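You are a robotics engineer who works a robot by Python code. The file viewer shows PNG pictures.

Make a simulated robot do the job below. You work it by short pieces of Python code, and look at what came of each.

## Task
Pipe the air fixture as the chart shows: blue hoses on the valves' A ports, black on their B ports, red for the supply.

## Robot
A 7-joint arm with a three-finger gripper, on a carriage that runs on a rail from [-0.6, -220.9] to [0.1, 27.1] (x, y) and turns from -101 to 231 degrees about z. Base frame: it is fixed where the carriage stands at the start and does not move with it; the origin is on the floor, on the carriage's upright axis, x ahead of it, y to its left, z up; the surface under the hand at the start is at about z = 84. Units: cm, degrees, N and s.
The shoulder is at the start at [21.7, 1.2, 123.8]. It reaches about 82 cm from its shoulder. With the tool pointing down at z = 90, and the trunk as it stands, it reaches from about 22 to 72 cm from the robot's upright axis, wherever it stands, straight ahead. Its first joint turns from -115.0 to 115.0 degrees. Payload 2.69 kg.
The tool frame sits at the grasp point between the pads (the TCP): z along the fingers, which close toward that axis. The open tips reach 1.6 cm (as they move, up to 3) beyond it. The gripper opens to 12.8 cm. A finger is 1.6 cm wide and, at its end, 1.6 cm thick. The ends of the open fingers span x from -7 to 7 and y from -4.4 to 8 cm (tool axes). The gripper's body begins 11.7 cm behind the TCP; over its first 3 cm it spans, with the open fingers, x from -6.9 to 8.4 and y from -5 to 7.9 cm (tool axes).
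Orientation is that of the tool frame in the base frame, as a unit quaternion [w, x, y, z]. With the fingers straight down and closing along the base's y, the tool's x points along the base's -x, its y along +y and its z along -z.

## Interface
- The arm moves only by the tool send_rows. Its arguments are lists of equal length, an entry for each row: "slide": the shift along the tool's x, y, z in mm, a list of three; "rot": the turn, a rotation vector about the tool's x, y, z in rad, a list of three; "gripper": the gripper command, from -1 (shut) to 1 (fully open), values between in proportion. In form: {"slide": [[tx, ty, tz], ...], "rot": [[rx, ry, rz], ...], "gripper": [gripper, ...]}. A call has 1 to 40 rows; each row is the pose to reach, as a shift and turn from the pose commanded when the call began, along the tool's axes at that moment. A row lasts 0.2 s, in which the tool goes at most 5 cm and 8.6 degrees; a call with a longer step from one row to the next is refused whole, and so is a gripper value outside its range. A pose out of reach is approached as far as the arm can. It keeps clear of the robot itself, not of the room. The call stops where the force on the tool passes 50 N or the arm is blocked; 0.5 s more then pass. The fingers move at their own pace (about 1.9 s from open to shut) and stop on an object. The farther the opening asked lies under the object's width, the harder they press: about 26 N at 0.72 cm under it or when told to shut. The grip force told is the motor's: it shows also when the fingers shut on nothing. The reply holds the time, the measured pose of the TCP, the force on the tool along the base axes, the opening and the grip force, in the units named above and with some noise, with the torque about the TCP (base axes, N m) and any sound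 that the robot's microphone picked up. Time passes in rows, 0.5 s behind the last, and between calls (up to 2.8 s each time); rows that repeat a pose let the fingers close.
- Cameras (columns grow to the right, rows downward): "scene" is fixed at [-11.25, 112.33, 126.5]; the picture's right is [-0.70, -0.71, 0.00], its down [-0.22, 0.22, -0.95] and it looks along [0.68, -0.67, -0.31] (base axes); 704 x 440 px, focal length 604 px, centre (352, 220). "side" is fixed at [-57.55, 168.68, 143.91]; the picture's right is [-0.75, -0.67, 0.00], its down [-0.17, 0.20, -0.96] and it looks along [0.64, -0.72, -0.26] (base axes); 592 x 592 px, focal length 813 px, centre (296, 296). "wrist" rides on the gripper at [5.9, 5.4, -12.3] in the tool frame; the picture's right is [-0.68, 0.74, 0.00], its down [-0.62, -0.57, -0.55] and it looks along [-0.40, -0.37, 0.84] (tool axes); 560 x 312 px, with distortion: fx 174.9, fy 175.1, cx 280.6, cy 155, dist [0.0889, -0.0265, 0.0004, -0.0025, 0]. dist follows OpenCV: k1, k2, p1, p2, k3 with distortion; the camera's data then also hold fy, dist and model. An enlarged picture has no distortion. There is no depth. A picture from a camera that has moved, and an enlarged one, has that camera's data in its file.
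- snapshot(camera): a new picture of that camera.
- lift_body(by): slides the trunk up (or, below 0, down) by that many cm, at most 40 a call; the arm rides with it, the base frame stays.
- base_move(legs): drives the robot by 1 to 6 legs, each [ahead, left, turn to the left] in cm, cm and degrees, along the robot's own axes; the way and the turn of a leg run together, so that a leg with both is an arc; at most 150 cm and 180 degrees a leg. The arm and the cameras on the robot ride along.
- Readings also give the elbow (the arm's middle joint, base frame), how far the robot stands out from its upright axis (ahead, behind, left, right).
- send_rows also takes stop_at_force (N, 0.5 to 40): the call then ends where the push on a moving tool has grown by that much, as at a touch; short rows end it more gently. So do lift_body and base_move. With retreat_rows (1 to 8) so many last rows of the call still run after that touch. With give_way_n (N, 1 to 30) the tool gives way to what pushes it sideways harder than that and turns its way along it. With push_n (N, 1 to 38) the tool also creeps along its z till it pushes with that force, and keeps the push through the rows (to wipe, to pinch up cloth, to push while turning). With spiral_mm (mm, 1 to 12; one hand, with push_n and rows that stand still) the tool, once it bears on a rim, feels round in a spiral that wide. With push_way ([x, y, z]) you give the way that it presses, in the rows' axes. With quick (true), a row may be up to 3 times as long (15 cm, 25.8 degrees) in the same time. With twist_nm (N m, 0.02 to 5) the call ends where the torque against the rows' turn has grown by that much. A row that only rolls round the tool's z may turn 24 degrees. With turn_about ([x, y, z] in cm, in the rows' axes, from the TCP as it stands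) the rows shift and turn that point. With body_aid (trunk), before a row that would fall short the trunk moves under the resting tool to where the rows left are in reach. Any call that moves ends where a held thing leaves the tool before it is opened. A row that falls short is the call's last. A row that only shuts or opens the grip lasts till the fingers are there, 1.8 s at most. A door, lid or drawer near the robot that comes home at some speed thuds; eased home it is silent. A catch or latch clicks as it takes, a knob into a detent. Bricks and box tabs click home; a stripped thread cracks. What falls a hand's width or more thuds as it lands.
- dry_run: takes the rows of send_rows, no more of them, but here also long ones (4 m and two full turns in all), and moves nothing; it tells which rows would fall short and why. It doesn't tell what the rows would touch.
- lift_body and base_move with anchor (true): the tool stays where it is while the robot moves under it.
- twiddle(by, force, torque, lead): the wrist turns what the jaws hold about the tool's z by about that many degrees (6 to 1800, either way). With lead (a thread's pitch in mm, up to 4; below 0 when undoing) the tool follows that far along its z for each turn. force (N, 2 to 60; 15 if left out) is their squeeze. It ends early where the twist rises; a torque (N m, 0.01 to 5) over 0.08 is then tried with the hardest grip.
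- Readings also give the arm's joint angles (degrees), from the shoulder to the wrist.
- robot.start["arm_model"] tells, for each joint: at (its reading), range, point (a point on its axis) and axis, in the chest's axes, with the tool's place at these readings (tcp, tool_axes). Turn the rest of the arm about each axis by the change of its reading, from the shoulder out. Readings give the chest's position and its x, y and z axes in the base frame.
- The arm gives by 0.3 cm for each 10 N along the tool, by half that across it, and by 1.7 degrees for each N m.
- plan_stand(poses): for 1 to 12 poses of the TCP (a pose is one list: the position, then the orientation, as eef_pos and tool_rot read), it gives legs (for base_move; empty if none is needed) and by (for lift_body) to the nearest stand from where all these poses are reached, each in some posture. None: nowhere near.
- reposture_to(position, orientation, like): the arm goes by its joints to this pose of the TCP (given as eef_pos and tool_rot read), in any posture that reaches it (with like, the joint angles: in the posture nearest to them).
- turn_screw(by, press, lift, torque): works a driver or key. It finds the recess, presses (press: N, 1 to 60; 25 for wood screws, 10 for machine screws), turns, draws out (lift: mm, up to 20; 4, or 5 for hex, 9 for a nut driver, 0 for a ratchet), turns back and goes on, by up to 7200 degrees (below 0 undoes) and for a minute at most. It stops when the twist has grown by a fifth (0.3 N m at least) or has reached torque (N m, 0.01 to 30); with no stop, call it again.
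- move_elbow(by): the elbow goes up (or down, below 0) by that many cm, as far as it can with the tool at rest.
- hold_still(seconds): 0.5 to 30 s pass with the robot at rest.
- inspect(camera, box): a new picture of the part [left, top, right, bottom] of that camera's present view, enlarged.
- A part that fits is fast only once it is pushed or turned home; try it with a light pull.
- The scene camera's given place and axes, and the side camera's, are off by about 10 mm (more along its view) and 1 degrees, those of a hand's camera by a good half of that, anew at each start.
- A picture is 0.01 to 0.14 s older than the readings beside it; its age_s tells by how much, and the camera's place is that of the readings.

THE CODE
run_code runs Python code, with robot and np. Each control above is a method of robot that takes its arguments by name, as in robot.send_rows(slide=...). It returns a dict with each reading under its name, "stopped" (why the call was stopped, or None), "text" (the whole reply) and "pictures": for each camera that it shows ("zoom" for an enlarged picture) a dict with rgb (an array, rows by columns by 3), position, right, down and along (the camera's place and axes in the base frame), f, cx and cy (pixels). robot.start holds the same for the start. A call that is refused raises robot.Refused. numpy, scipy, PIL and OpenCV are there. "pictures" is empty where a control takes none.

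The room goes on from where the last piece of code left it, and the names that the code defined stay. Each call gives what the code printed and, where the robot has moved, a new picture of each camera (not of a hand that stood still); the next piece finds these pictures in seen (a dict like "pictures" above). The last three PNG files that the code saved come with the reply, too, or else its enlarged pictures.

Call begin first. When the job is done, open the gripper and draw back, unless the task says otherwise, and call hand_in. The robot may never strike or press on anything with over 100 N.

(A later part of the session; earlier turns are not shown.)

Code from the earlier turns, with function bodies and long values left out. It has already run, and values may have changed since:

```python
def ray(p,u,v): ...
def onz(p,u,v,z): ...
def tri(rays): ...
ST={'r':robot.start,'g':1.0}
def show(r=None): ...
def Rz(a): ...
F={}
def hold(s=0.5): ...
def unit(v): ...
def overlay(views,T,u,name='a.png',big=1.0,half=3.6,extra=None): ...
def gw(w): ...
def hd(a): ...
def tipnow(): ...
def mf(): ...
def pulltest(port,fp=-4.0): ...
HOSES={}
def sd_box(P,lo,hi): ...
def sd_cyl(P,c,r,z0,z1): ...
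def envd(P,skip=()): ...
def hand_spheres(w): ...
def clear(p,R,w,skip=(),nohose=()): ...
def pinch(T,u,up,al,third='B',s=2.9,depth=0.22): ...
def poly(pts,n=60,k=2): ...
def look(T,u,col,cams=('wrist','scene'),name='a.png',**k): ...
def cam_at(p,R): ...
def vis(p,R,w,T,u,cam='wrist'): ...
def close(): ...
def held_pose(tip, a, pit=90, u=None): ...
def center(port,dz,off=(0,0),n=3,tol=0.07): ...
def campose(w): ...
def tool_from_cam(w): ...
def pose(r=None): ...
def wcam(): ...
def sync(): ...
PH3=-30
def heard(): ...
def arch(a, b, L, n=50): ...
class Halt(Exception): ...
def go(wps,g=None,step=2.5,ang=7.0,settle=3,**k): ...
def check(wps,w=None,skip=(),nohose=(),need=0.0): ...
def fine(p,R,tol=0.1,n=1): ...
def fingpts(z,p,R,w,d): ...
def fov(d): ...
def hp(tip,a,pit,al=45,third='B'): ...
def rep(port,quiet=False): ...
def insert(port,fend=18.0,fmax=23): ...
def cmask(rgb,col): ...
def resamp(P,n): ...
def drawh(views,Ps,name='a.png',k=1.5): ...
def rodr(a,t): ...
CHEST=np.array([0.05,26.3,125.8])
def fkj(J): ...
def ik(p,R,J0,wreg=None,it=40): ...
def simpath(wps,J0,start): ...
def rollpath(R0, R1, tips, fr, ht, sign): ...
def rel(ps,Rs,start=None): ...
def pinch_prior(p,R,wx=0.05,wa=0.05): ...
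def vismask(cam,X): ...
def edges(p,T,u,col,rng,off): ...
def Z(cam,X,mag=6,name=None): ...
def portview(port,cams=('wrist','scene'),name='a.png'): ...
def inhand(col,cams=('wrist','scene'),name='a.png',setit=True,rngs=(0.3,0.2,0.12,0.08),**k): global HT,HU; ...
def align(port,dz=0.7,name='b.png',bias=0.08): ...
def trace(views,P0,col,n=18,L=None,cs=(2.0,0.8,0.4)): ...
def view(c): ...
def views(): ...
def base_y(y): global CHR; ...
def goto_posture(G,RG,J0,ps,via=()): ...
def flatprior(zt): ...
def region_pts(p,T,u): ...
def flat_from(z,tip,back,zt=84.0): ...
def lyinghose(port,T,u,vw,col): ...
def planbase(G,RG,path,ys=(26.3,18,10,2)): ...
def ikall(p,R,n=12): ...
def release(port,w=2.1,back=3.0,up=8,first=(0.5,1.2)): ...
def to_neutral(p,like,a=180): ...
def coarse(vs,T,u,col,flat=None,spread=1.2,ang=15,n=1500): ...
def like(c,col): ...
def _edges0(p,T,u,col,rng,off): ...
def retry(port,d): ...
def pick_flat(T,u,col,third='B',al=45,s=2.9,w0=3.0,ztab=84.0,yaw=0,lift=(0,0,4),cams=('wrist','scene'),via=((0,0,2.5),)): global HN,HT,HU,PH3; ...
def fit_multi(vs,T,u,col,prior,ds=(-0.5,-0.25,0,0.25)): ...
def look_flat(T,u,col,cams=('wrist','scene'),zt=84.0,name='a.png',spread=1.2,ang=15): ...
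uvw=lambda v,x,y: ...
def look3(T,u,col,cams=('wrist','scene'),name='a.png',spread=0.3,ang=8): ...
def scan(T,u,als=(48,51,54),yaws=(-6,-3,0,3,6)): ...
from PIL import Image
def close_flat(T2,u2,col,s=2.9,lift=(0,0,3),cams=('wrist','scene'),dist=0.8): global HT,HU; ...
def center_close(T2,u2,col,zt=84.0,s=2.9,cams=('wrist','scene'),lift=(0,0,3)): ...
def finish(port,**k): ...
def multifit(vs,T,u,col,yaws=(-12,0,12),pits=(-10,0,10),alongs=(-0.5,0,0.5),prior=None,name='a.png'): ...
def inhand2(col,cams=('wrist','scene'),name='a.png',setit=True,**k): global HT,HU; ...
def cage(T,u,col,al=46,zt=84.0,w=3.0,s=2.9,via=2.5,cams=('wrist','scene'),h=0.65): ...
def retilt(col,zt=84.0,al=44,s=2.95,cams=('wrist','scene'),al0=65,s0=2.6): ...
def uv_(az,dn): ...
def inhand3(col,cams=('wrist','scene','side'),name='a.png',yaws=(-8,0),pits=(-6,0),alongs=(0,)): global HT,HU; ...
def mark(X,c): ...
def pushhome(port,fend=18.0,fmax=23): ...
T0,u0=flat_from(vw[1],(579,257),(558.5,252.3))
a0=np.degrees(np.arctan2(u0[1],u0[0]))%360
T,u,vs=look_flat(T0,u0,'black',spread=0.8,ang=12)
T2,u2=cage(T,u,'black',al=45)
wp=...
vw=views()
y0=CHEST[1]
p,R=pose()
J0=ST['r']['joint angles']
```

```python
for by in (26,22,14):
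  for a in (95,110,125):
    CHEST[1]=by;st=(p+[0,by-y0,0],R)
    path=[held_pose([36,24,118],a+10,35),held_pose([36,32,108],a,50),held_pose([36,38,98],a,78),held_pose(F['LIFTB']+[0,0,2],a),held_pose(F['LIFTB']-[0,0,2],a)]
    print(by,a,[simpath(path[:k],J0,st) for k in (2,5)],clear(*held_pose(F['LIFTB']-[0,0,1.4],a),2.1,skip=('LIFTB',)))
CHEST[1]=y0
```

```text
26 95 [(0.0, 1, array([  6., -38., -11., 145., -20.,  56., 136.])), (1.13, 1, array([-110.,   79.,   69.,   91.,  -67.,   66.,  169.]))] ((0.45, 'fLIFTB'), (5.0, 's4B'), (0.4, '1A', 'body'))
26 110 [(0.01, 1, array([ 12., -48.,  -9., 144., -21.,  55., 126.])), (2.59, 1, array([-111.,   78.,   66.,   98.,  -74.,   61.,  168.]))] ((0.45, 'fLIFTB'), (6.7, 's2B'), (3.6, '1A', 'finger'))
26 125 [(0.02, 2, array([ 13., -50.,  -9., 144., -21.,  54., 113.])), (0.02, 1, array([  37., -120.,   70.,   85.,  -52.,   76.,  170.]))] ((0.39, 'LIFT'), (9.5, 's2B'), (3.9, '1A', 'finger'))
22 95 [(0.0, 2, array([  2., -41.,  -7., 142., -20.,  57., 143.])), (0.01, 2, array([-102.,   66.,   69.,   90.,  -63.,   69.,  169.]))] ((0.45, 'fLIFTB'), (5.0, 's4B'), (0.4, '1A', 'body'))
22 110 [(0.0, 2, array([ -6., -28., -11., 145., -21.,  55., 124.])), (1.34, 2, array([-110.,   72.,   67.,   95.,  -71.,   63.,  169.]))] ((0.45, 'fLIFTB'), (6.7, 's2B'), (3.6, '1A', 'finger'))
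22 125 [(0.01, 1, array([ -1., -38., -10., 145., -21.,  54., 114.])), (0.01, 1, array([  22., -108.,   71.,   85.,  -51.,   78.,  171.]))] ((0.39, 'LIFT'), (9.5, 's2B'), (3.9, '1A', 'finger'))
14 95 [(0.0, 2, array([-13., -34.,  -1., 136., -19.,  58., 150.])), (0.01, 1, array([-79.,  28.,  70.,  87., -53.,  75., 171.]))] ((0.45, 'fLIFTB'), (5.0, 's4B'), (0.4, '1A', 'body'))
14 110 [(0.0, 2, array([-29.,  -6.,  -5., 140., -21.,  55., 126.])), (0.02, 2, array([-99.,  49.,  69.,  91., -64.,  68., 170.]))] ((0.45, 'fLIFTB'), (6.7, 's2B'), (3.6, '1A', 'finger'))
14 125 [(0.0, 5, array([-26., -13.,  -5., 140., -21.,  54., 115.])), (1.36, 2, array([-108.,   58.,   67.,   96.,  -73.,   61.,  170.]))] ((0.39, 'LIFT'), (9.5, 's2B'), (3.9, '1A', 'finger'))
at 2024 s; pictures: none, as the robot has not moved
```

```python
sync();wp=[held_pose([35,25,122],135,28),held_pose([35,38,122],125,30)];check(wp,1.6)
go(wp,step=1.2,ang=4,stop_at_force=5);base_y(4);hold(1);sync();show()
path=[held_pose([35,24,116],118,u=uv_(108,33)),held_pose([35.5,32,108],125,u=uv_(100,50)),held_pose([36,38,98],138,u=uv_(98,78)),held_pose(F['LIFTB']+[0,0,3],140),held_pose(F['LIFTB']-[0,0,2],140)]
print([simpath(path[:k],ST['r']['joint angles'],pose()) for k in (1,2,5)]);check(path,1.6,need=-1)
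```

```text
path clear [(30.06, 'sLIFTA'), (43.6, 'sLIFTA'), (20.7, '1A', 'finger')] | every row is in reach
base [0.06, 3.8, 0.6] None
t 2040.5 p [ 36.27  18.51 126.4 ] z [-0.15  0.21 -0.97] y [ 0.99  0.1  -0.13] F [-0.1, -0.3, -0.1] T [-0.01, 0.05, -0.02] w 1.64 ff 25.9 J [-3.6, -16.5, -13.5, 110.1, -19.2, 106.1, 71.1] stop None {}
[(0.01, 4, array([ 21., -76., -14., 131.,  -9.,  53., 129.])), (2.89, 4, array([-18., -57.,  -3., 135., -38.,  51., 165.])), (3.17, 1, array([-105.,   43.,   68.,   94.,  -77.,   61.,  170.]))]
path clear [(-0.03, 'LIFT'), (11.0, 'sol'), (4.3, '1A', 'finger')] | every row is in reach
at 2042 s; pictures: scene, wrist, side
```

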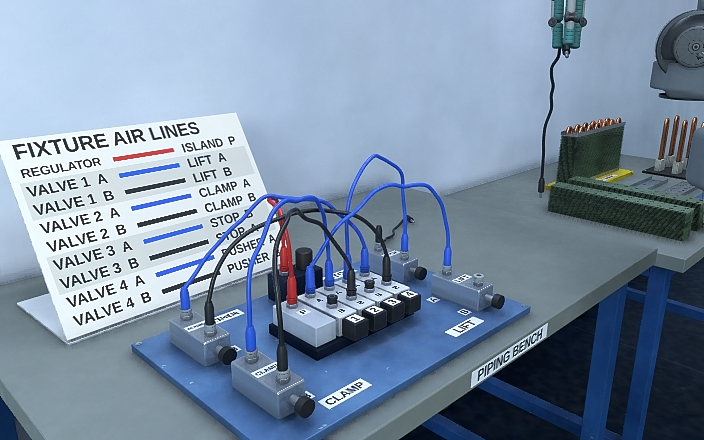

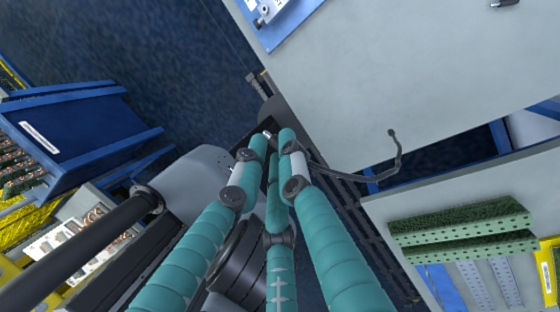

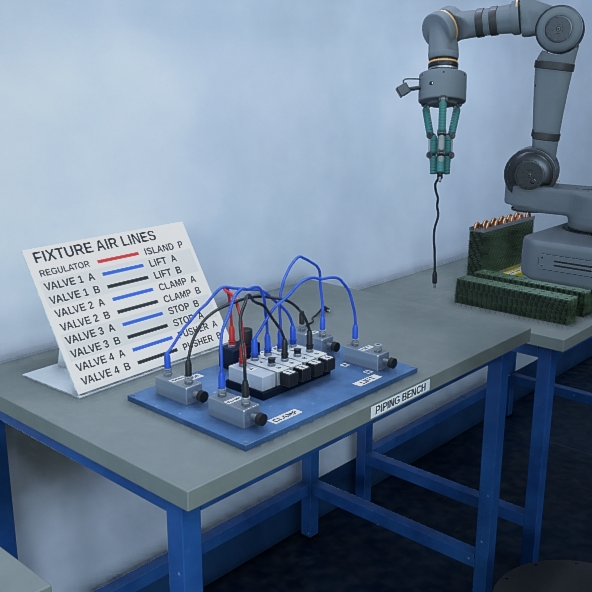

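```python
path=[held_pose([35,23,116],118,u=uv_(108,33)),held_pose([35,25,111],120,u=uv_(104,38)),held_pose([35.5,33,106],127,u=uv_(100,52)),held_pose([36,38,98],138,u=uv_(98,78)),held_pose(F['LIFTB']+[0,0,3],140)]
check(path,1.6);go(path,step=0.9,ang=3,stop_at_force=5);hold();show()
im=inhand('black',cams=('wrist','scene'),setit=False,rngs=(0.15,0.1,0.08),name='c.png')
```

```text
path clear [(3.77, 'fLIFTB'), (15.3, 'sol'), (4.3, '1A', 'finger')] | every row is in reach
t 2059.3 p [34.3  40.47 97.52] z [ 0.53 -0.46 -0.71] y [0.83 0.43 0.35] F [0.1, -0.4, 0.5] T [0.04, -0.02, 0.01] w 1.64 ff 25.2 J [-27.0, -63.2, 58.3, 88.8, -58.2, 83.2, 159.9] stop None {}
tip [35.91 38.94 93.31] u [-0.04  0.03 -1.  ] {'inl': [28, 22], 'off': [[-0.09, -0.1]]} | pinch pt [-0.03 -0.88  2.64] u [-0.    0.74  0.67] angle 47.7 moved [ 0.07 -0.03 -0.19]
at 2059 s; pictures: scene, wrist, side, c.png
```

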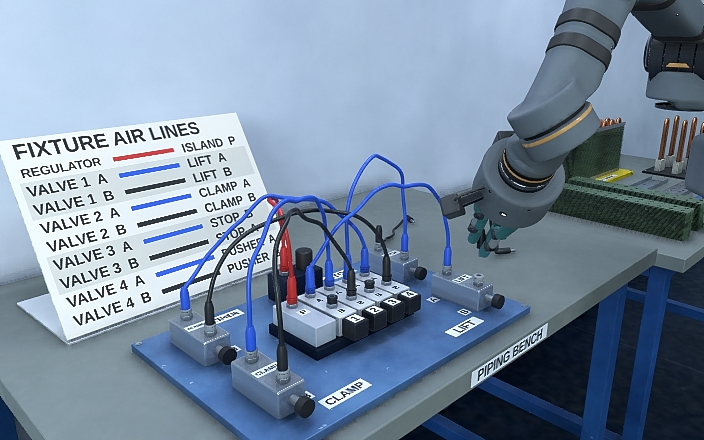

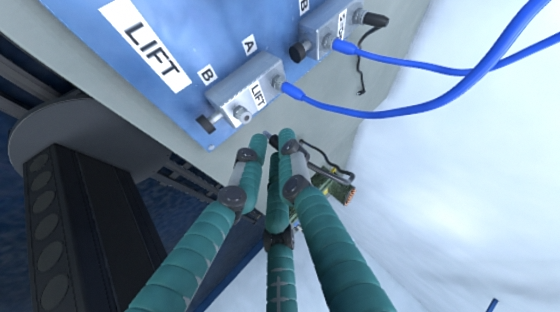

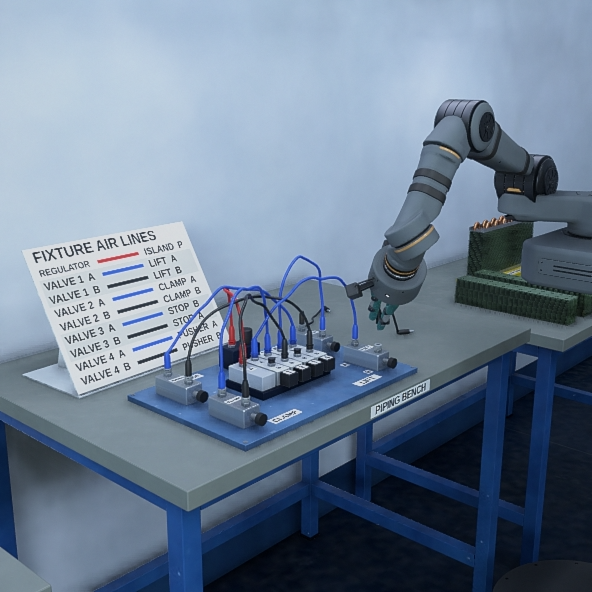

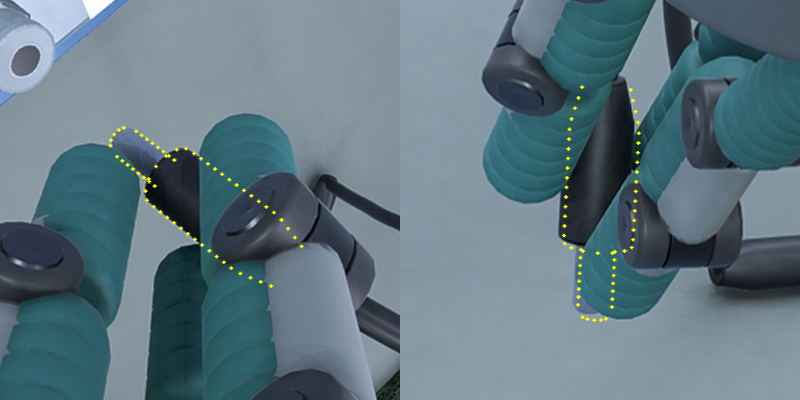

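```python
inhand3('black',yaws=(0,),pits=(0,-4),name='c.png')
ST['r']=robot.move_elbow(by=-3);hold();sync()
wp=[held_pose(F['LIFTB']+[0,0,1.7],142)];check(wp+[held_pose(F['LIFTB']-[0,0,2],142)],1.6,need=-1)
go(wp,step=0.5,ang=2,stop_at_force=5);hold();show();_=portview('LIFTB')
```

```text
63 [35.87 39.06 93.4 ] [-0.04  0.02 -1.  ] {'inl': [27, 21, 15], 'off': [[-0.05, -0.06], [-0.02, -0.05]]} pinch frame [-0.11 -0.87  2.5 ] [0.   0.74 0.67]
62 [35.88 39.06 93.4 ] [-0.04  0.02 -1.  ] {'inl': [27, 21, 14], 'off': [[-0.05, -0.06], [-0.02, -0.05]]} pinch frame [-0.11 -0.87  2.49] [0.   0.74 0.67]
angle 47.7 moved [ 0.12  0.03 -0.33]
path clear [(-0.3, 'LIFT'), (11.1, 'sol'), (4.3, '1A', 'finger')] | every row is in reach
t 2063.3 p [34.17 40.39 96.15] z [ 0.58 -0.45 -0.67] y [0.8  0.48 0.37] F [0.6, 1.0, -0.7] T [0.03, 0.0, 0.0] w 1.64 ff 25.7 J [-27.4, -64.6, 61.5, 88.9, -60.6, 82.3, 162.8] stop None {}
tip-port [-0.04 -0.03  1.84] u [-0. -0. -1.]
at 2063 s; pictures: scene, wrist, side, c.png, a.png
```

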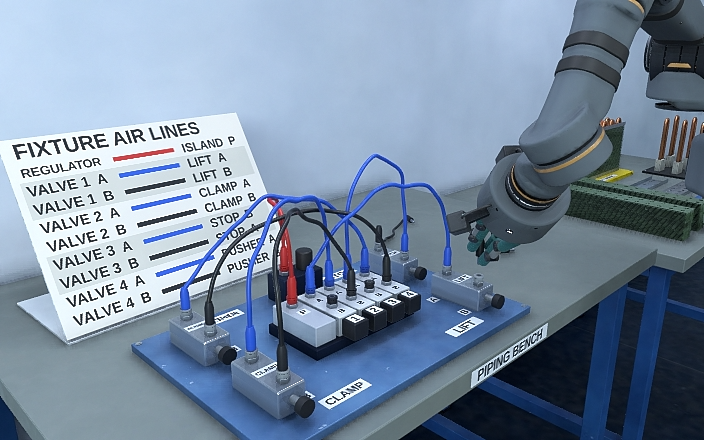

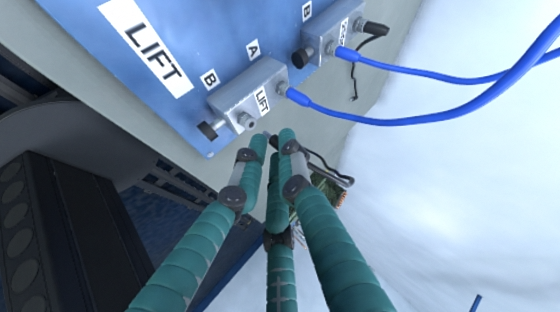

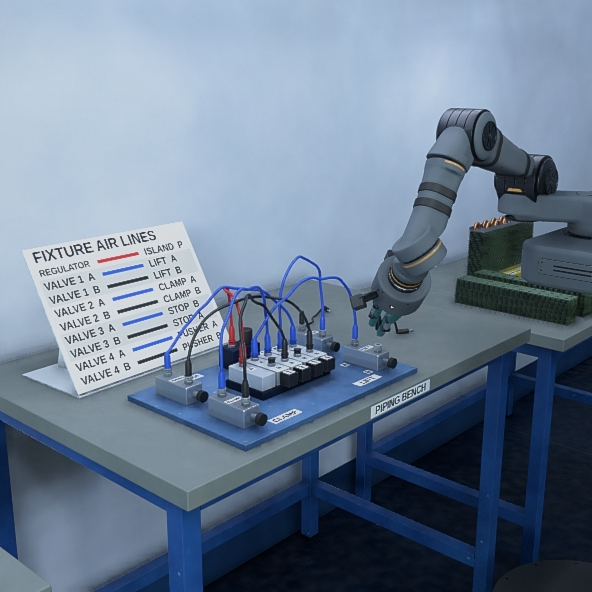

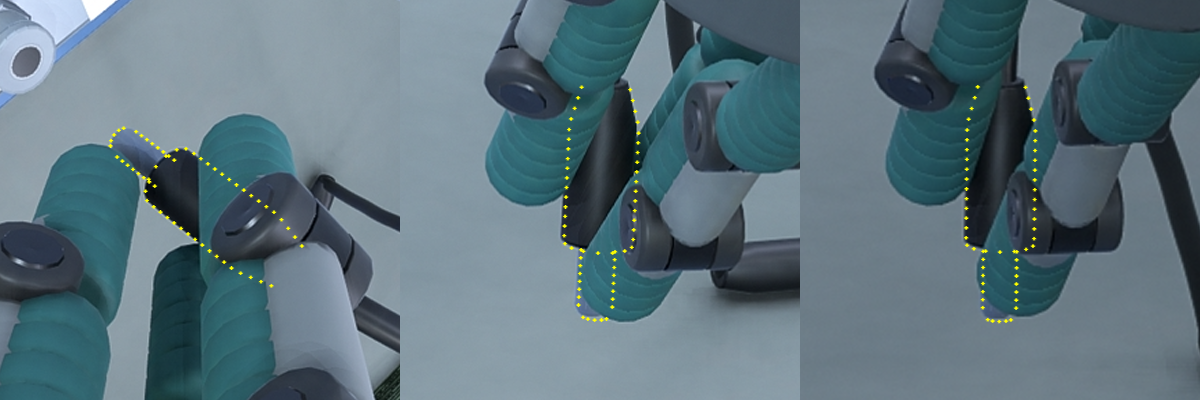

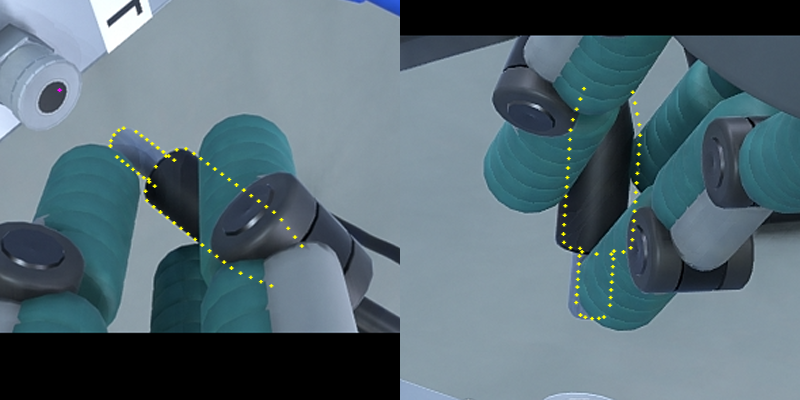

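```python
sync();T,u=tipnow();z=Z('wrist',T-2.2*u,4);p,R=pose();T,u=tipnow()
T,u=multifit([z],T,u,'black',prior=pinch_prior(p,R,0.02,0.05),yaws=(0,),pits=(0,-3),alongs=(0,),name='c.png');HT,HU=R.T@(T-p),R.T@u
wp=[held_pose(F['LIFTB']+[0,0,1.5],142)];go(wp,step=0.5,ang=2,stop_at_force=5);hold()
align('LIFTB');snap=insert('LIFTB');_=portview('LIFTB')
```

```text
30 [36.1  38.68 92.02] [ 0. -0. -1.] {'inl': [30], 'off': []} pinch frame [ 0.   -0.88  2.71] [0.01 0.74 0.68]
29 [36.1  38.68 92.01] [-0. -0. -1.] {'inl': [29], 'off': []} pinch frame [ 0.   -0.88  2.72] [0.01 0.74 0.67]
hole off [-0.1  0.1  0. ] 57.4 True correct by [-0.12  0.08  0.  ] dz 0.55
hole off [-0.02  0.1   0.  ] 60.7 True correct by [-0.05 -0.04  0.  ] dz 0.69
  d 0.50 xy -0.03 -0.12 F 0.2 -0.1 -0.7 w 1.64  
  d 0.51 xy 0.02 0.05 F 1.6 -0.7 4.8 w 1.64  
  d 0.62 xy -0.03 -0.07 F 1.1 -0.1 3.9 w 1.64  
  d 0.73 xy -0.03 -0.03 F -0.3 -1.3 6.1 w 1.64  
  d 0.95 xy -0.05 -0.02 F -0.0 0.4 9.3 w 1.64  
  d 0.90 xy -0.05 -0.02 F 0.7 -0.7 12.3 w 1.64  
  d 0.93 xy -0.04 -0.02 F 0.4 0.6 13.6 w 1.64  
  d 1.26 xy -0.00 -0.02 F 1.9 0.2 12.4 w 1.64  
  d 1.42 xy -0.04 0.04 F 0.8 0.9 11.7 w 1.64 ['heard: snap'] 
  d 1.45 xy -0.03 0.04 F 0.1 0.5 16.2 w 1.64  
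  d 1.47 xy 0.03 -0.01 F 0.4 0.6 22.1 w 1.64  
  d 1.49 xy -0.02 0.02 F 0.4 0.6 22.1 w 1.64  
SNAP True
tip-port [-0.02  0.02 -1.49] u [ 0.01 -0.01 -1.  ]
at 2086 s; pictures: scene, wrist, side, c.png, b.png, a.png
```

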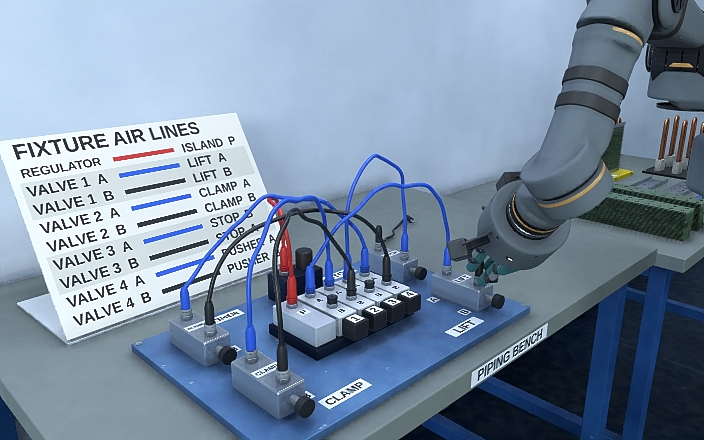

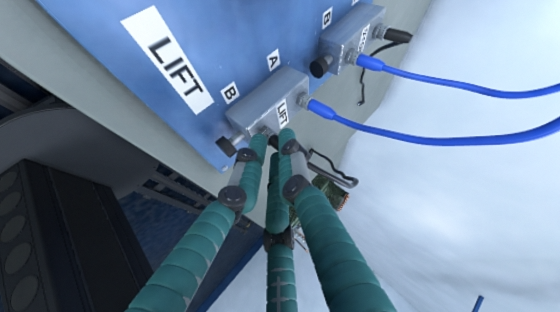

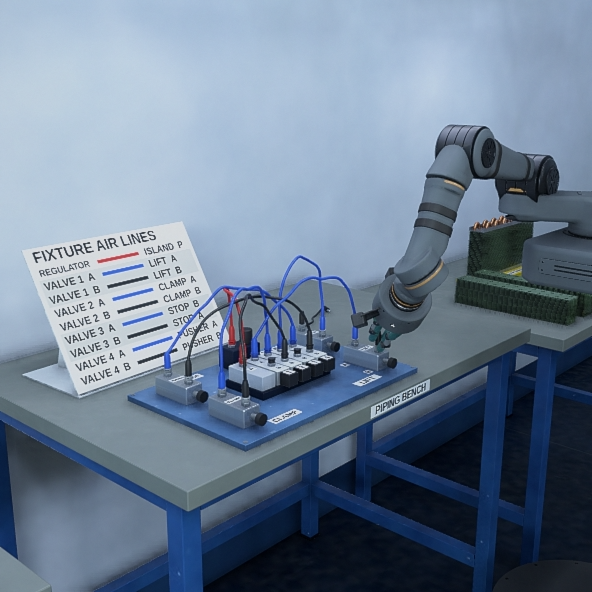

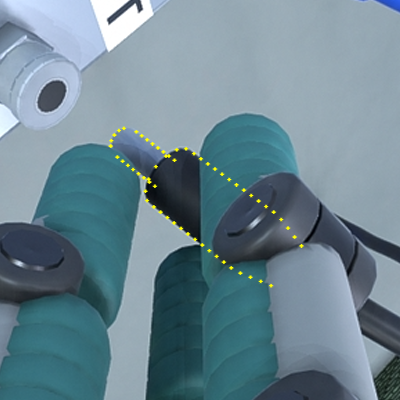

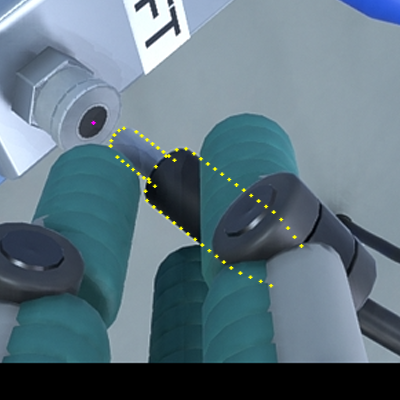

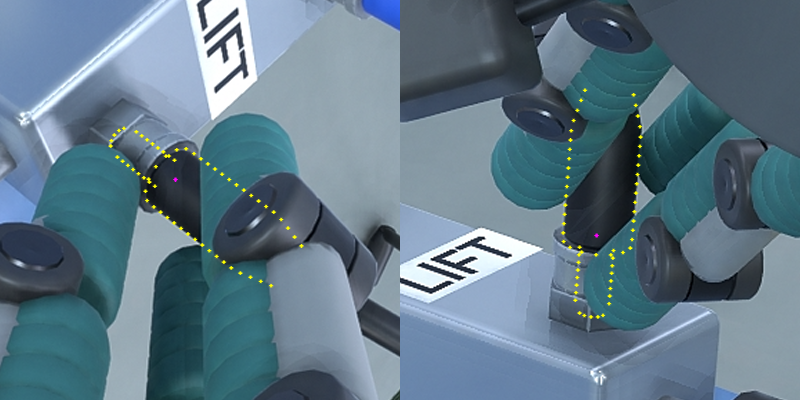

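```python
if finish('LIFTB',back=4,up=10):
    wp=[hp([36,36,112],165,62),hp([48,22,110],215,45),hp([58,12,104],250,42)]
    print(simpath(wp,ST['r']['joint angles'],pose()));check(wp,3.0)
    go(wp,g=gw(3.0),step=2,ang=6,stop_at_force=6);hold();vw=views();show()
    Image.fromarray(vw[0]['rgb']).resize((1120,624)).save('b.png')
```

```text
d 1.47 xy 0.02 -0.01 F 0.9 0.6 10.7 w 1.64  
  d 1.35 xy 0.02 0.00 F -0.4 -0.3 -3.0 w 1.64  
  d 1.35 xy 0.01 -0.00 F -1.3 -0.5 -4.9 w 1.64  
path clear [(0.82, 'fLIFTB'), (12.4, 'sol'), (4.6, '1A', 'finger')] | every row is in reach
t 2097.3 p [ 29.68  43.82 106.45] z [ 0.59 -0.45 -0.68] y [0.79 0.48 0.38] F [0.6, 0.2, -0.6] T [0.0, -0.02, 0.02] w 2.08 ff 0.1 J [-37.0, -59.3, 48.6, 86.3, -63.3, 100.5, 148.7] stop None {}
(0.0, 22, array([ 20., -43.,  37.,  86., -21.,  69., -34.]))
path clear [(11.82, 'sLIFTB'), (25.5, 's2B'), (8.5, '1A', 'finger')] | every row is in reach
t 2117.8 p [ 58.63  13.44 108.56] z [-0.02 -0.05 -1.  ] y [-0.64  0.77 -0.02] F [0.0, -1.3, 0.2] T [0.02, 0.0, 0.0] w 2.97 ff 0.0 J [19.3, -40.7, 34.4, 84.0, -23.3, 75.1, -37.7] stop None {}
at 2118 s; pictures: scene, wrist, side, b.png
```

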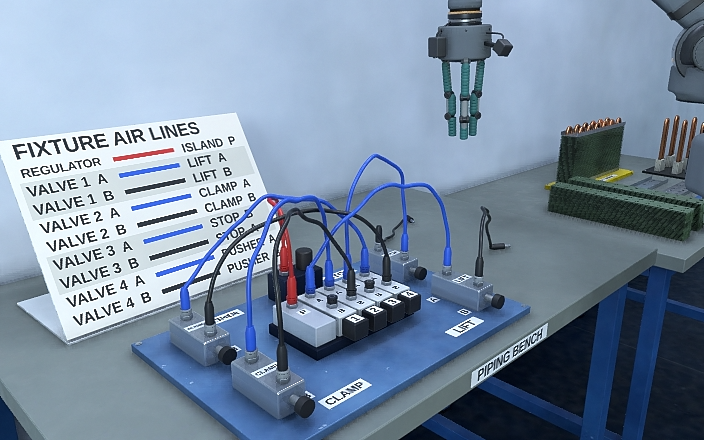

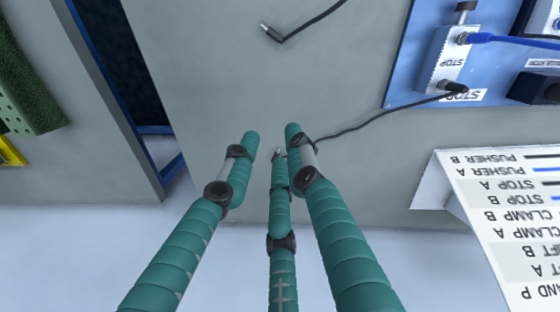

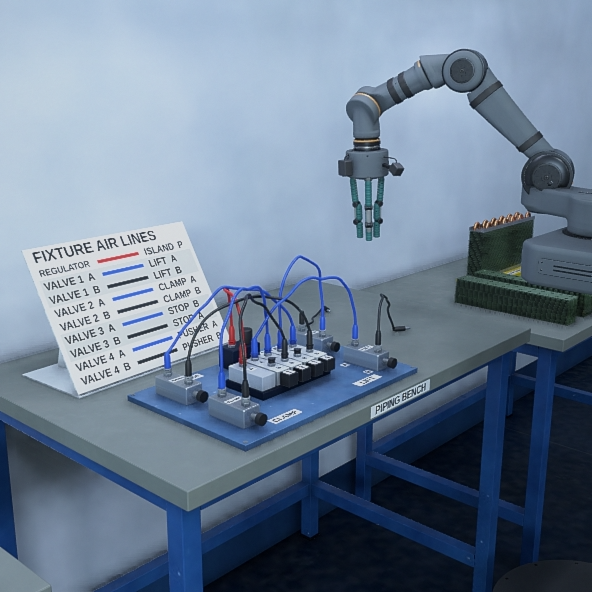

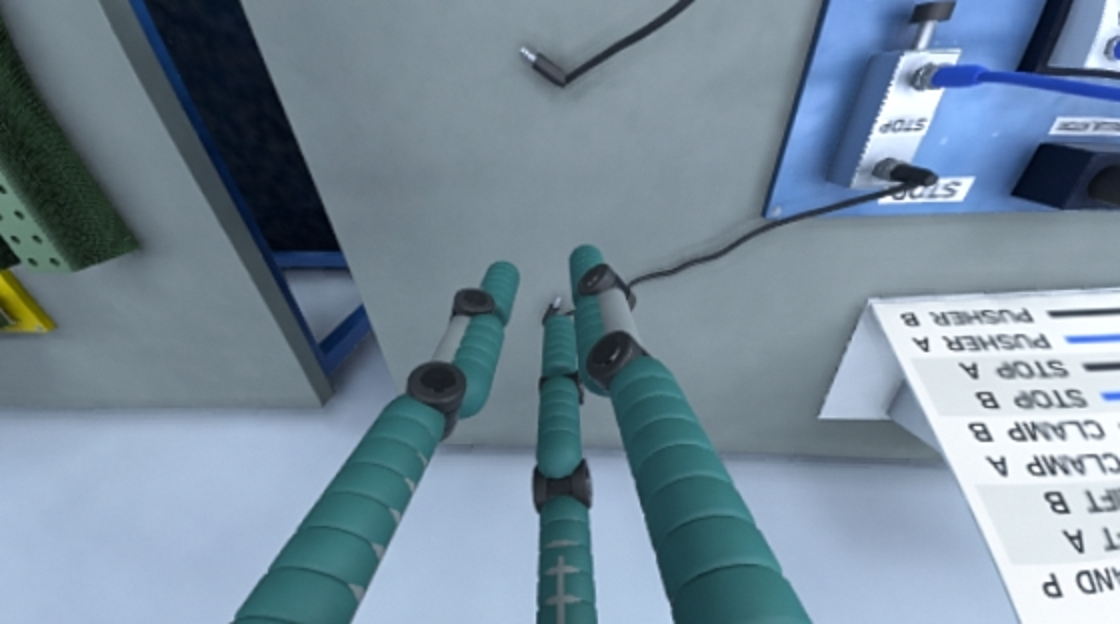

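```python
Tl,ul=flat_from(vw[0],(260.5,25),(283,41));print(Tl,ul);HOSES['1B']=lyinghose('LIFTB',Tl,ul,vw,'black')
wp=[hp([68,10,100],300,35),hp([78,8,93.5],335,12)]
print(simpath(wp,ST['r']['joint angles'],pose()));check(wp,3.0)
go(wp,step=2,ang=6,stop_at_force=6);hold();vw=views();show()
z=Z('wrist',np.array([72,12.5,84.6]),3);Image.fromarray(z['rgb']).resize((1120,624),Image.BICUBIC).save('a.png')
```

```text
len 4.25
[47.82  9.9  84.6 ] [-0.52 -0.86  0.  ]
(0.0, 57, array([ 27., -52.,  63.,  76., -65.,  35., -62.]))
path clear [(9.38, 'table'), (19.1, 'table'), (17.9, '1B', 'finger')] | every row is in reach
t 2127.3 p [74.71  9.52 96.72] z [ 0.49 -0.23 -0.84] y [-0.75 -0.61 -0.27] F [0.5, 0.0, -0.5] T [0.01, 0.0, -0.02] w 2.97 ff 0.1 J [27.8, -52.1, 59.7, 76.5, -61.2, 37.4, -67.8] stop None {}
at 2127 s; pictures: scene, wrist, side, a.png
```

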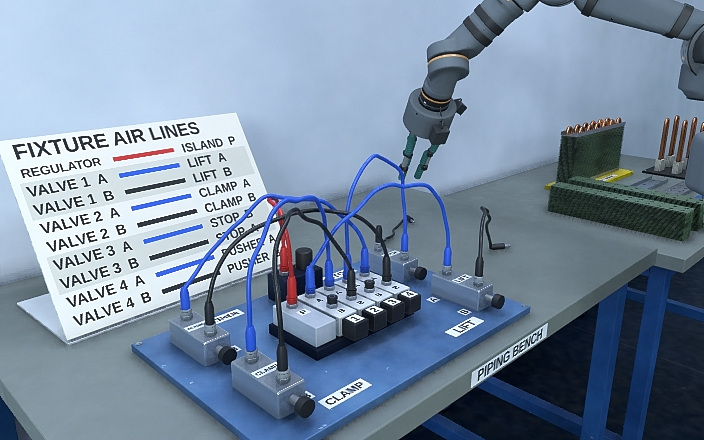

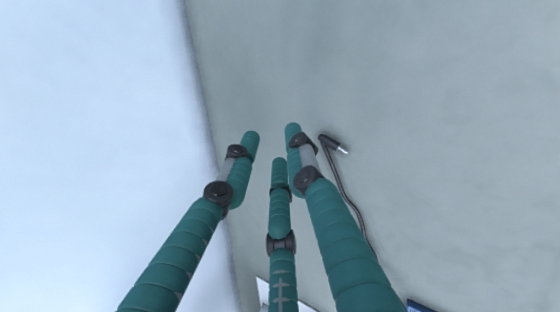

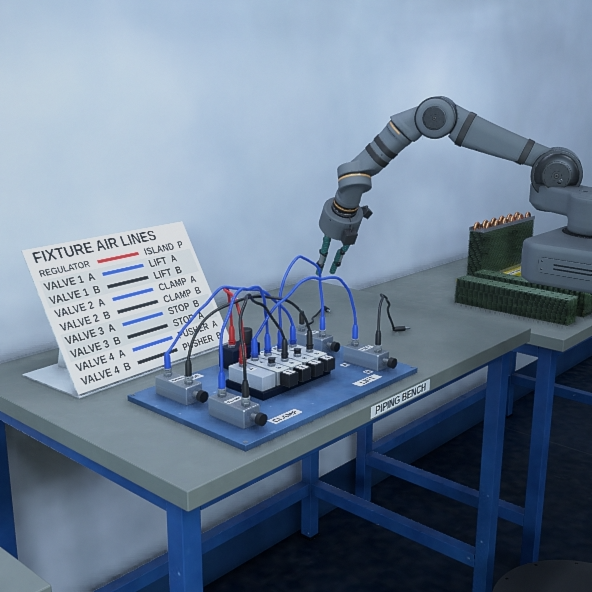

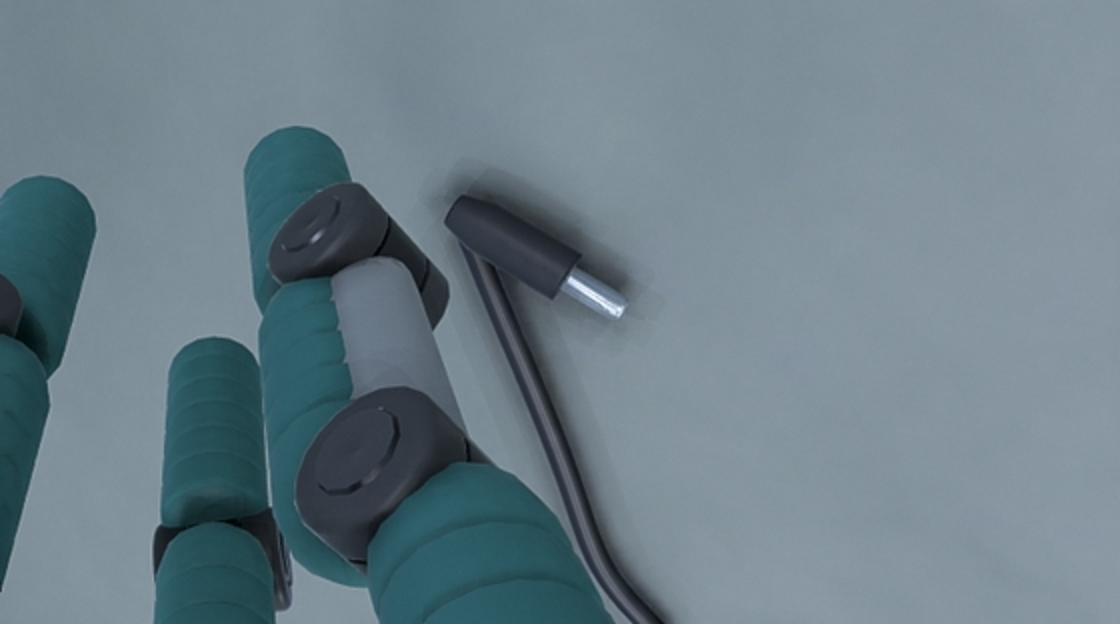

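```python
T0,u0=flat_from(z,(311,155),(227,104));print(T0,u0)
T,u=multifit([z],T0,u0,'black',yaws=(0,),pits=(0,),alongs=(0,),prior=flatprior(84.0));ah=np.degrees(np.arctan2(u[1],u[0]));print(ah)
Hs=[onz(z,a/2,b/2,84.3) for a,b in ((475,255),(510,340),(555,450),(600,560))];print(Hs,[np.degrees(np.arctan2(*(h-(T-4.4*u))[1::-1])) for h in Hs])
for a in (270,280,290,300):
    d=hd(a);Bk=F['STOPA']+34.3*d;Bk[2]=84.6;C=Bk+1.9*d
    Gr,Rr=pinch(C-2.9*d,-d,[0,0,1],50,'B');Gf,Rf=pinch(Bk+4.4*d,d,[0,0,1],45,'B')
    out=[]
    for by in (-10,-3,4,14):
        CHEST[1]=by;out.append((by,len(ikall(Gr,Rr)),len(ikall(Gf,Rf))))
    print(a,Bk,out)
CHEST[1]=ST['r']['robot x, y, heading'][1]
```

```text
len 4.37
[71.   12.31 84.6 ] [-0.89  0.46  0.  ]
51 [70.99 12.34 84.56] [-0.89  0.46 -0.01] {'inl': [51], 'off': []} pinch frame [ 0.75 -7.83  9.28] [ 0.03 -0.84 -0.54]
152.84659318964123
[array([74.45, 11.48, 84.3 ]), array([73.53, 13.49, 84.3 ]), array([72.33, 16.15, 84.3 ]), array([71.11, 18.86, 84.3 ])] [np.float64(111.69024838305054), np.float64(113.4413551911849), np.float64(113.8273797969397), np.float64(113.97293534208897)]
270 [57.09  4.6  84.6 ] [(-10, 8, 2), (-3, 6, 5), (4, 6, 5), (14, 6, 5)]
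280 [63.05  5.12 84.6 ] [(-10, 5, 1), (-3, 5, 4), (4, 4, 5), (14, 0, 6)]
290 [68.82  6.67 84.6 ] [(-10, 0, 0), (-3, 0, 2), (4, 0, 4), (14, 0, 4)]
300 [74.24  9.19 84.6 ] [(-10, 0, 0), (-3, 0, 0), (4, 0, 4), (14, 0, 6)]
at 2127 s; pictures: a.png
```

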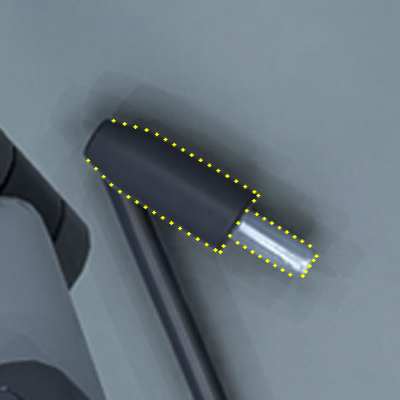

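```python
u=unit([u[0],u[1],0]);T[2]=84.6
def revpinch(T,u,s,al=48): C=T-s*u;return pinch(C-2.9*u,-u,[0,0,1],al,'B')
G1,R1=revpinch(T,u,0.6);G2,R2=revpinch(T,u,2.15)
wp=[(G1+[0,0,3],R1),(G1+[0,0,0.3],R1),(G2+[0,0,0.25],R2)];sync();check(wp,2.1)
go(wp[:1],g=gw(2.1),step=1.0,ang=4,stop_at_force=5);sync();go(wp[1:],step=0.3,ang=4,stop_at_force=4);hold();show()
vs=[Z(c,T-2.2*u,4 if c=='wrist' else 6) for c in ('wrist','side')]
T2,u2=multifit(vs[:1],T,u,'black',yaws=(-8,0,8),pits=(0,),alongs=(0,-0.5),prior=flatprior(84.0));_=overlay(vs,T2,u2,'a.png')
p,R=pose();Q=R@Rz(PH3-90);print(Q.T@(T2-2.15*u2-p))
```

```text
path clear [(0.16, 'table'), (7.7, 'table'), (8.3, '1B', 'body')] | every row is in reach
t 2135.7 p [71.92 11.86 87.43] z [ 0.59 -0.3  -0.75] y [-0.73 -0.6  -0.33] F [-0.5, -0.2, 0.1] T [-0.01, -0.06, -0.01] w 2.1 ff 0.1 J [36.9, -71.1, 77.7, 68.7, -86.5, 43.6, -35.1] stop None {}
7 [70.6  12.84 84.6 ] [-0.89  0.45 -0.  ] {'inl': [7], 'off': []} pinch frame [ 0.4  -0.98  3.03] [-0.01 -0.75 -0.66]
4 [71.33 13.68 84.6 ] [-0.69  0.73  0.  ] {'inl': [4], 'off': []} pinch frame [ 0.49 -0.91  3.09] [ 0.33 -0.7  -0.63]
3 [70.2  13.44 84.6 ] [-0.84  0.54 -0.  ] {'inl': [3], 'off': []} pinch frame [ 0.46 -1.46  2.6 ] [ 0.09 -0.74 -0.66]
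[ 0.39 -1.54  2.53]
at 2136 s; pictures: scene, wrist, side, a.png
```

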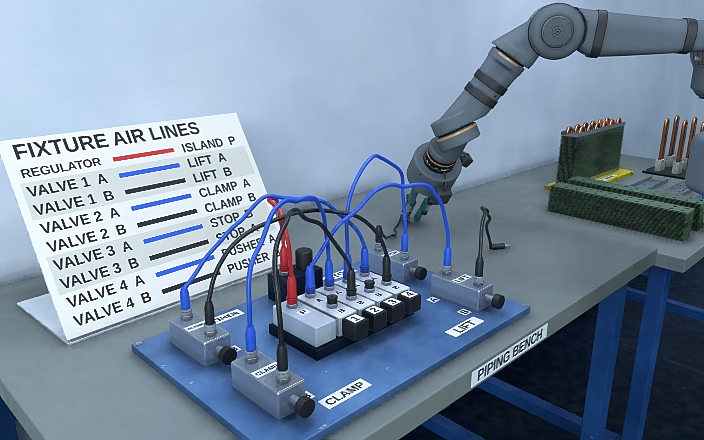

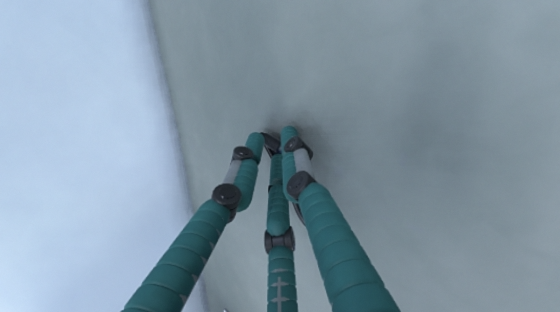

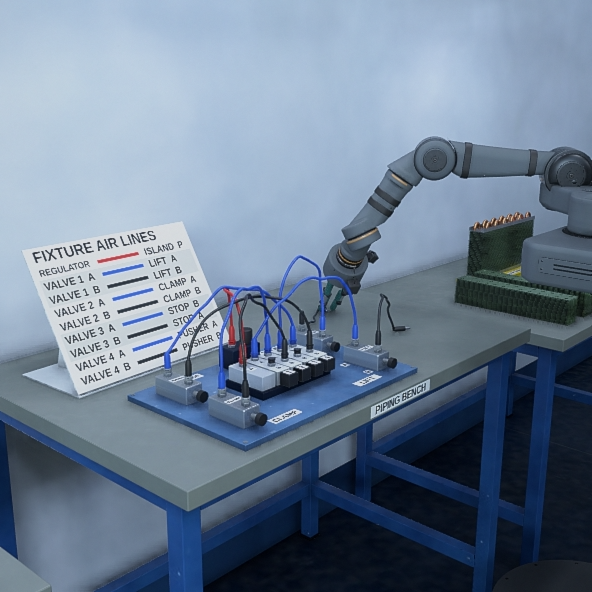

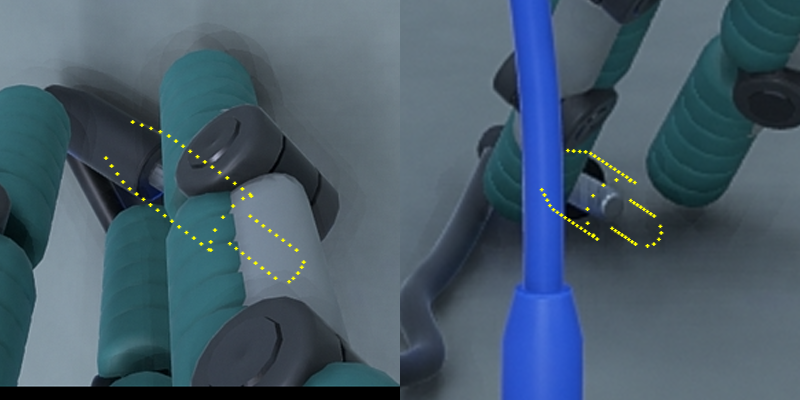

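```python
T2,u2=multifit(vs[:1],T,u,'black',yaws=(-8,0),pits=(0,),alongs=(-1.0,-1.4,-1.8),prior=flatprior(84.0));_=overlay(vs,T2,u2,'a.png')
p,R=pose();Q=R@Rz(PH3-90);print(Q.T@(T2-1.0*u2-p),np.degrees(np.arctan2(u2[1],u2[0])))
```

```text
10 [72.07 12.19 84.62] [-0.87  0.5   0.  ] {'inl': [10], 'off': []} pinch frame [0.34 0.22 4.09] [ 0.04 -0.74 -0.67]
7 [72.21 12.14 84.61] [-0.86  0.51  0.  ] {'inl': [7], 'off': []} pinch frame [0.32 0.33 4.19] [ 0.06 -0.74 -0.66]
6 [71.85 11.71 84.6 ] [-0.91  0.42 -0.  ] {'inl': [6], 'off': []} pinch frame [0.05 0.23 4.11] [-0.04 -0.75 -0.66]
[ 0.42 -1.19  2.82] 150.25162969559128
at 2136 s; pictures: a.png
```

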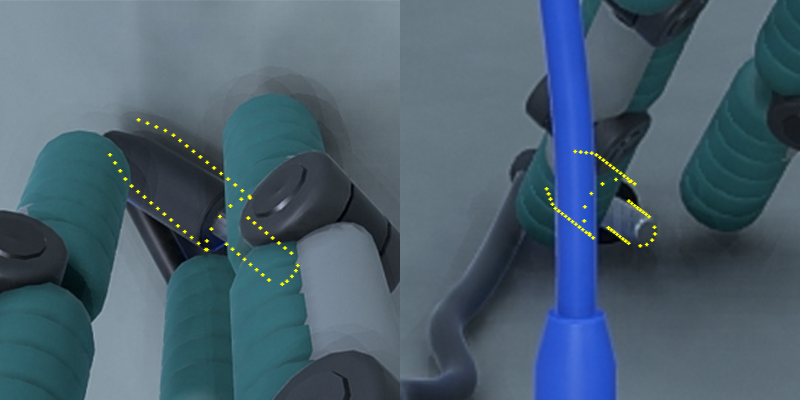

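```python
def swing(B,deg,n=4,dz=0,dB=(0,0,0)):
    p,R=sync();B=np.array([B[0],B[1],p[2]])
    return [(B+Rz(deg*k/n)@(p-B)+np.array(dB)*k/n+[0,0,dz],Rz(deg*k/n)@R) for k in range(1,n+1)]
Bk=T2-4.5*u2;wp=swing(Bk,42);print(simpath(wp,ST['r']['joint angles'],pose()));check(wp,2.1)
go(wp,step=0.25,ang=2.5,stop_at_force=4);hold();show()
z=Z('wrist',Bk+2*hd(195),4);Image.fromarray(z['rgb']).resize((1120,624),Image.BICUBIC).save('a.png')
z2=Z('scene',Bk+2*hd(195),6);Image.fromarray(z2['rgb']).save('b.png')
```

```text
(0.0, 35, array([  77.,  -95.,   86.,   54., -124.,    4.,  -25.]))
path clear [(0.29, 'table'), (7.9, 'table'), (9.6, '1B', 'body')] | every row is in reach
t 2141.0 p [71.81  8.58 87.43] z [ 0.65  0.17 -0.74] y [-0.14 -0.93 -0.33] F [0.3, 0.4, 0.0] T [0.04, 0.02, 0.01] w 2.1 ff 0.1 J [77.9, -96.2, 81.7, 58.3, -121.4, 4.1, -27.6] stop None {}
at 2141 s; pictures: scene, wrist, side, a.png, b.png
```

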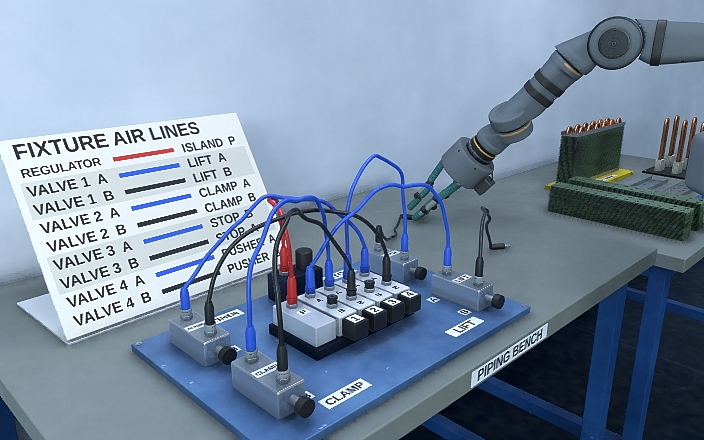

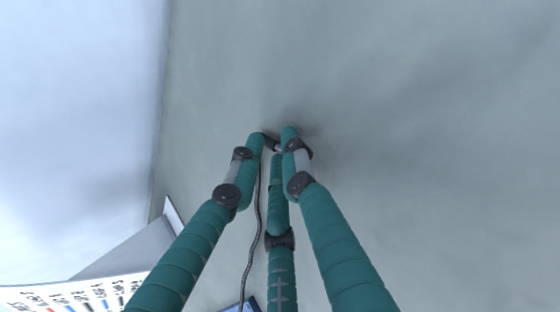

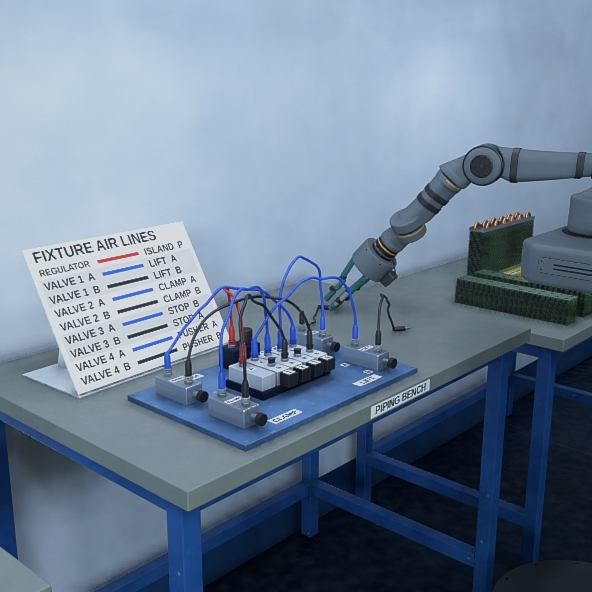

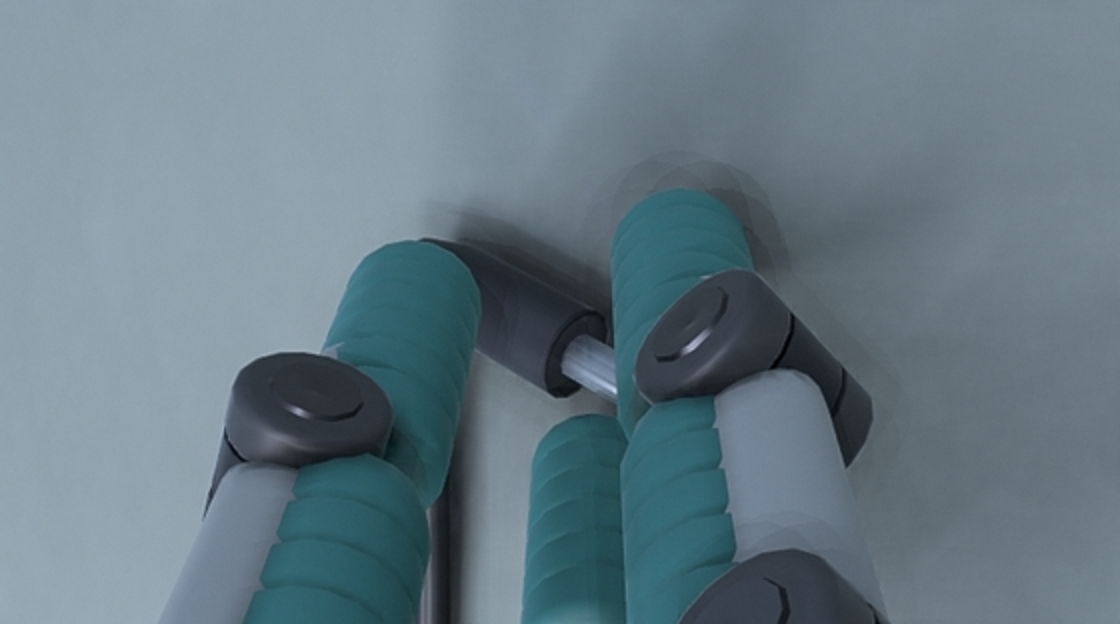

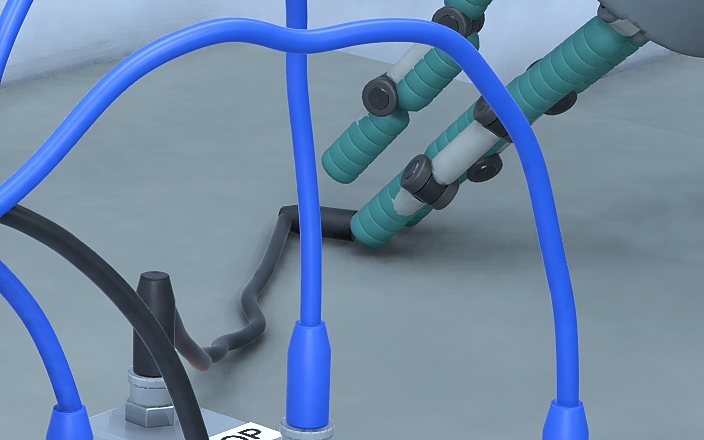

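```python
Fr=onz(z,287,177,84.6);Bb=onz(z,215,126,84.6);u0=unit(Fr-Bb);print(Fr,Bb,np.linalg.norm(Fr-Bb),np.degrees(np.arctan2(u0[1],u0[0]))%360)
T,u=multifit([z,z2],Fr+1.4*u0,u0,'black',yaws=(-5,0,5),pits=(0,),alongs=(0,),prior=flatprior(84.0))
u=unit([u[0],u[1],0]);T[2]=84.6;ah=np.degrees(np.arctan2(u[1],u[0]))%360;print(ah)
def rp(Bk,a,dz,al=48,s=2.3): d=hd(a);g=revpinch(np.array([Bk[0],Bk[1],84.6])+4.4*d,d,s,al);return g[0]+[0,0,dz],g[1]
Bk=T-4.4*u
path=[rp(Bk,ah,0.2),rp(Bk,ah,1.5),rp([68,7],225,1.5),rp([60,5],262,1.5),rp([60,5],262,0)]
print([simpath(path[:k],ST['r']['joint angles'],pose()) for k in (1,3,5)]);check(path,1.6,need=-1)
```

```text
[73.52  9.66 84.6 ] [76.19 10.48 84.6 ] 2.7988705380037056 197.14801446311733
47 [72.04  9.04 84.52] [-0.92 -0.39 -0.01] {'inl': [28, 19], 'off': [[-0.02, -0.01]]} pinch frame [0.8  0.61 4.44] [-0.15 -0.74 -0.65]
47 [72.05  9.06 84.51] [-0.92 -0.39 -0.02] {'inl': [28, 19], 'off': [[-0.03, -0.01]]} pinch frame [0.8  0.62 4.45] [-0.15 -0.75 -0.65]
47 [72.05  9.06 84.52] [-0.92 -0.39 -0.01] {'inl': [28, 19], 'off': [[-0.03, -0.01]]} pinch frame [0.79 0.62 4.45] [-0.14 -0.74 -0.65]
203.2457660155271
[(0.0, 35, array([  76.,  -92.,   90.,   45., -123.,   -7.,  -28.])), (0.0, 10, array([ 102., -104.,   94.,   31., -116.,  -38.,  -43.])), (0.0, 10, array([  84.,  -77.,   99.,   25., -111.,  -76.,  -61.]))]
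path clear [(-0.0, 'table'), (7.6, 'table'), (12.4, '1B', 'finger')] | every row is in reach
at 2141 s; pictures: scene, wrist, side, a.png
```

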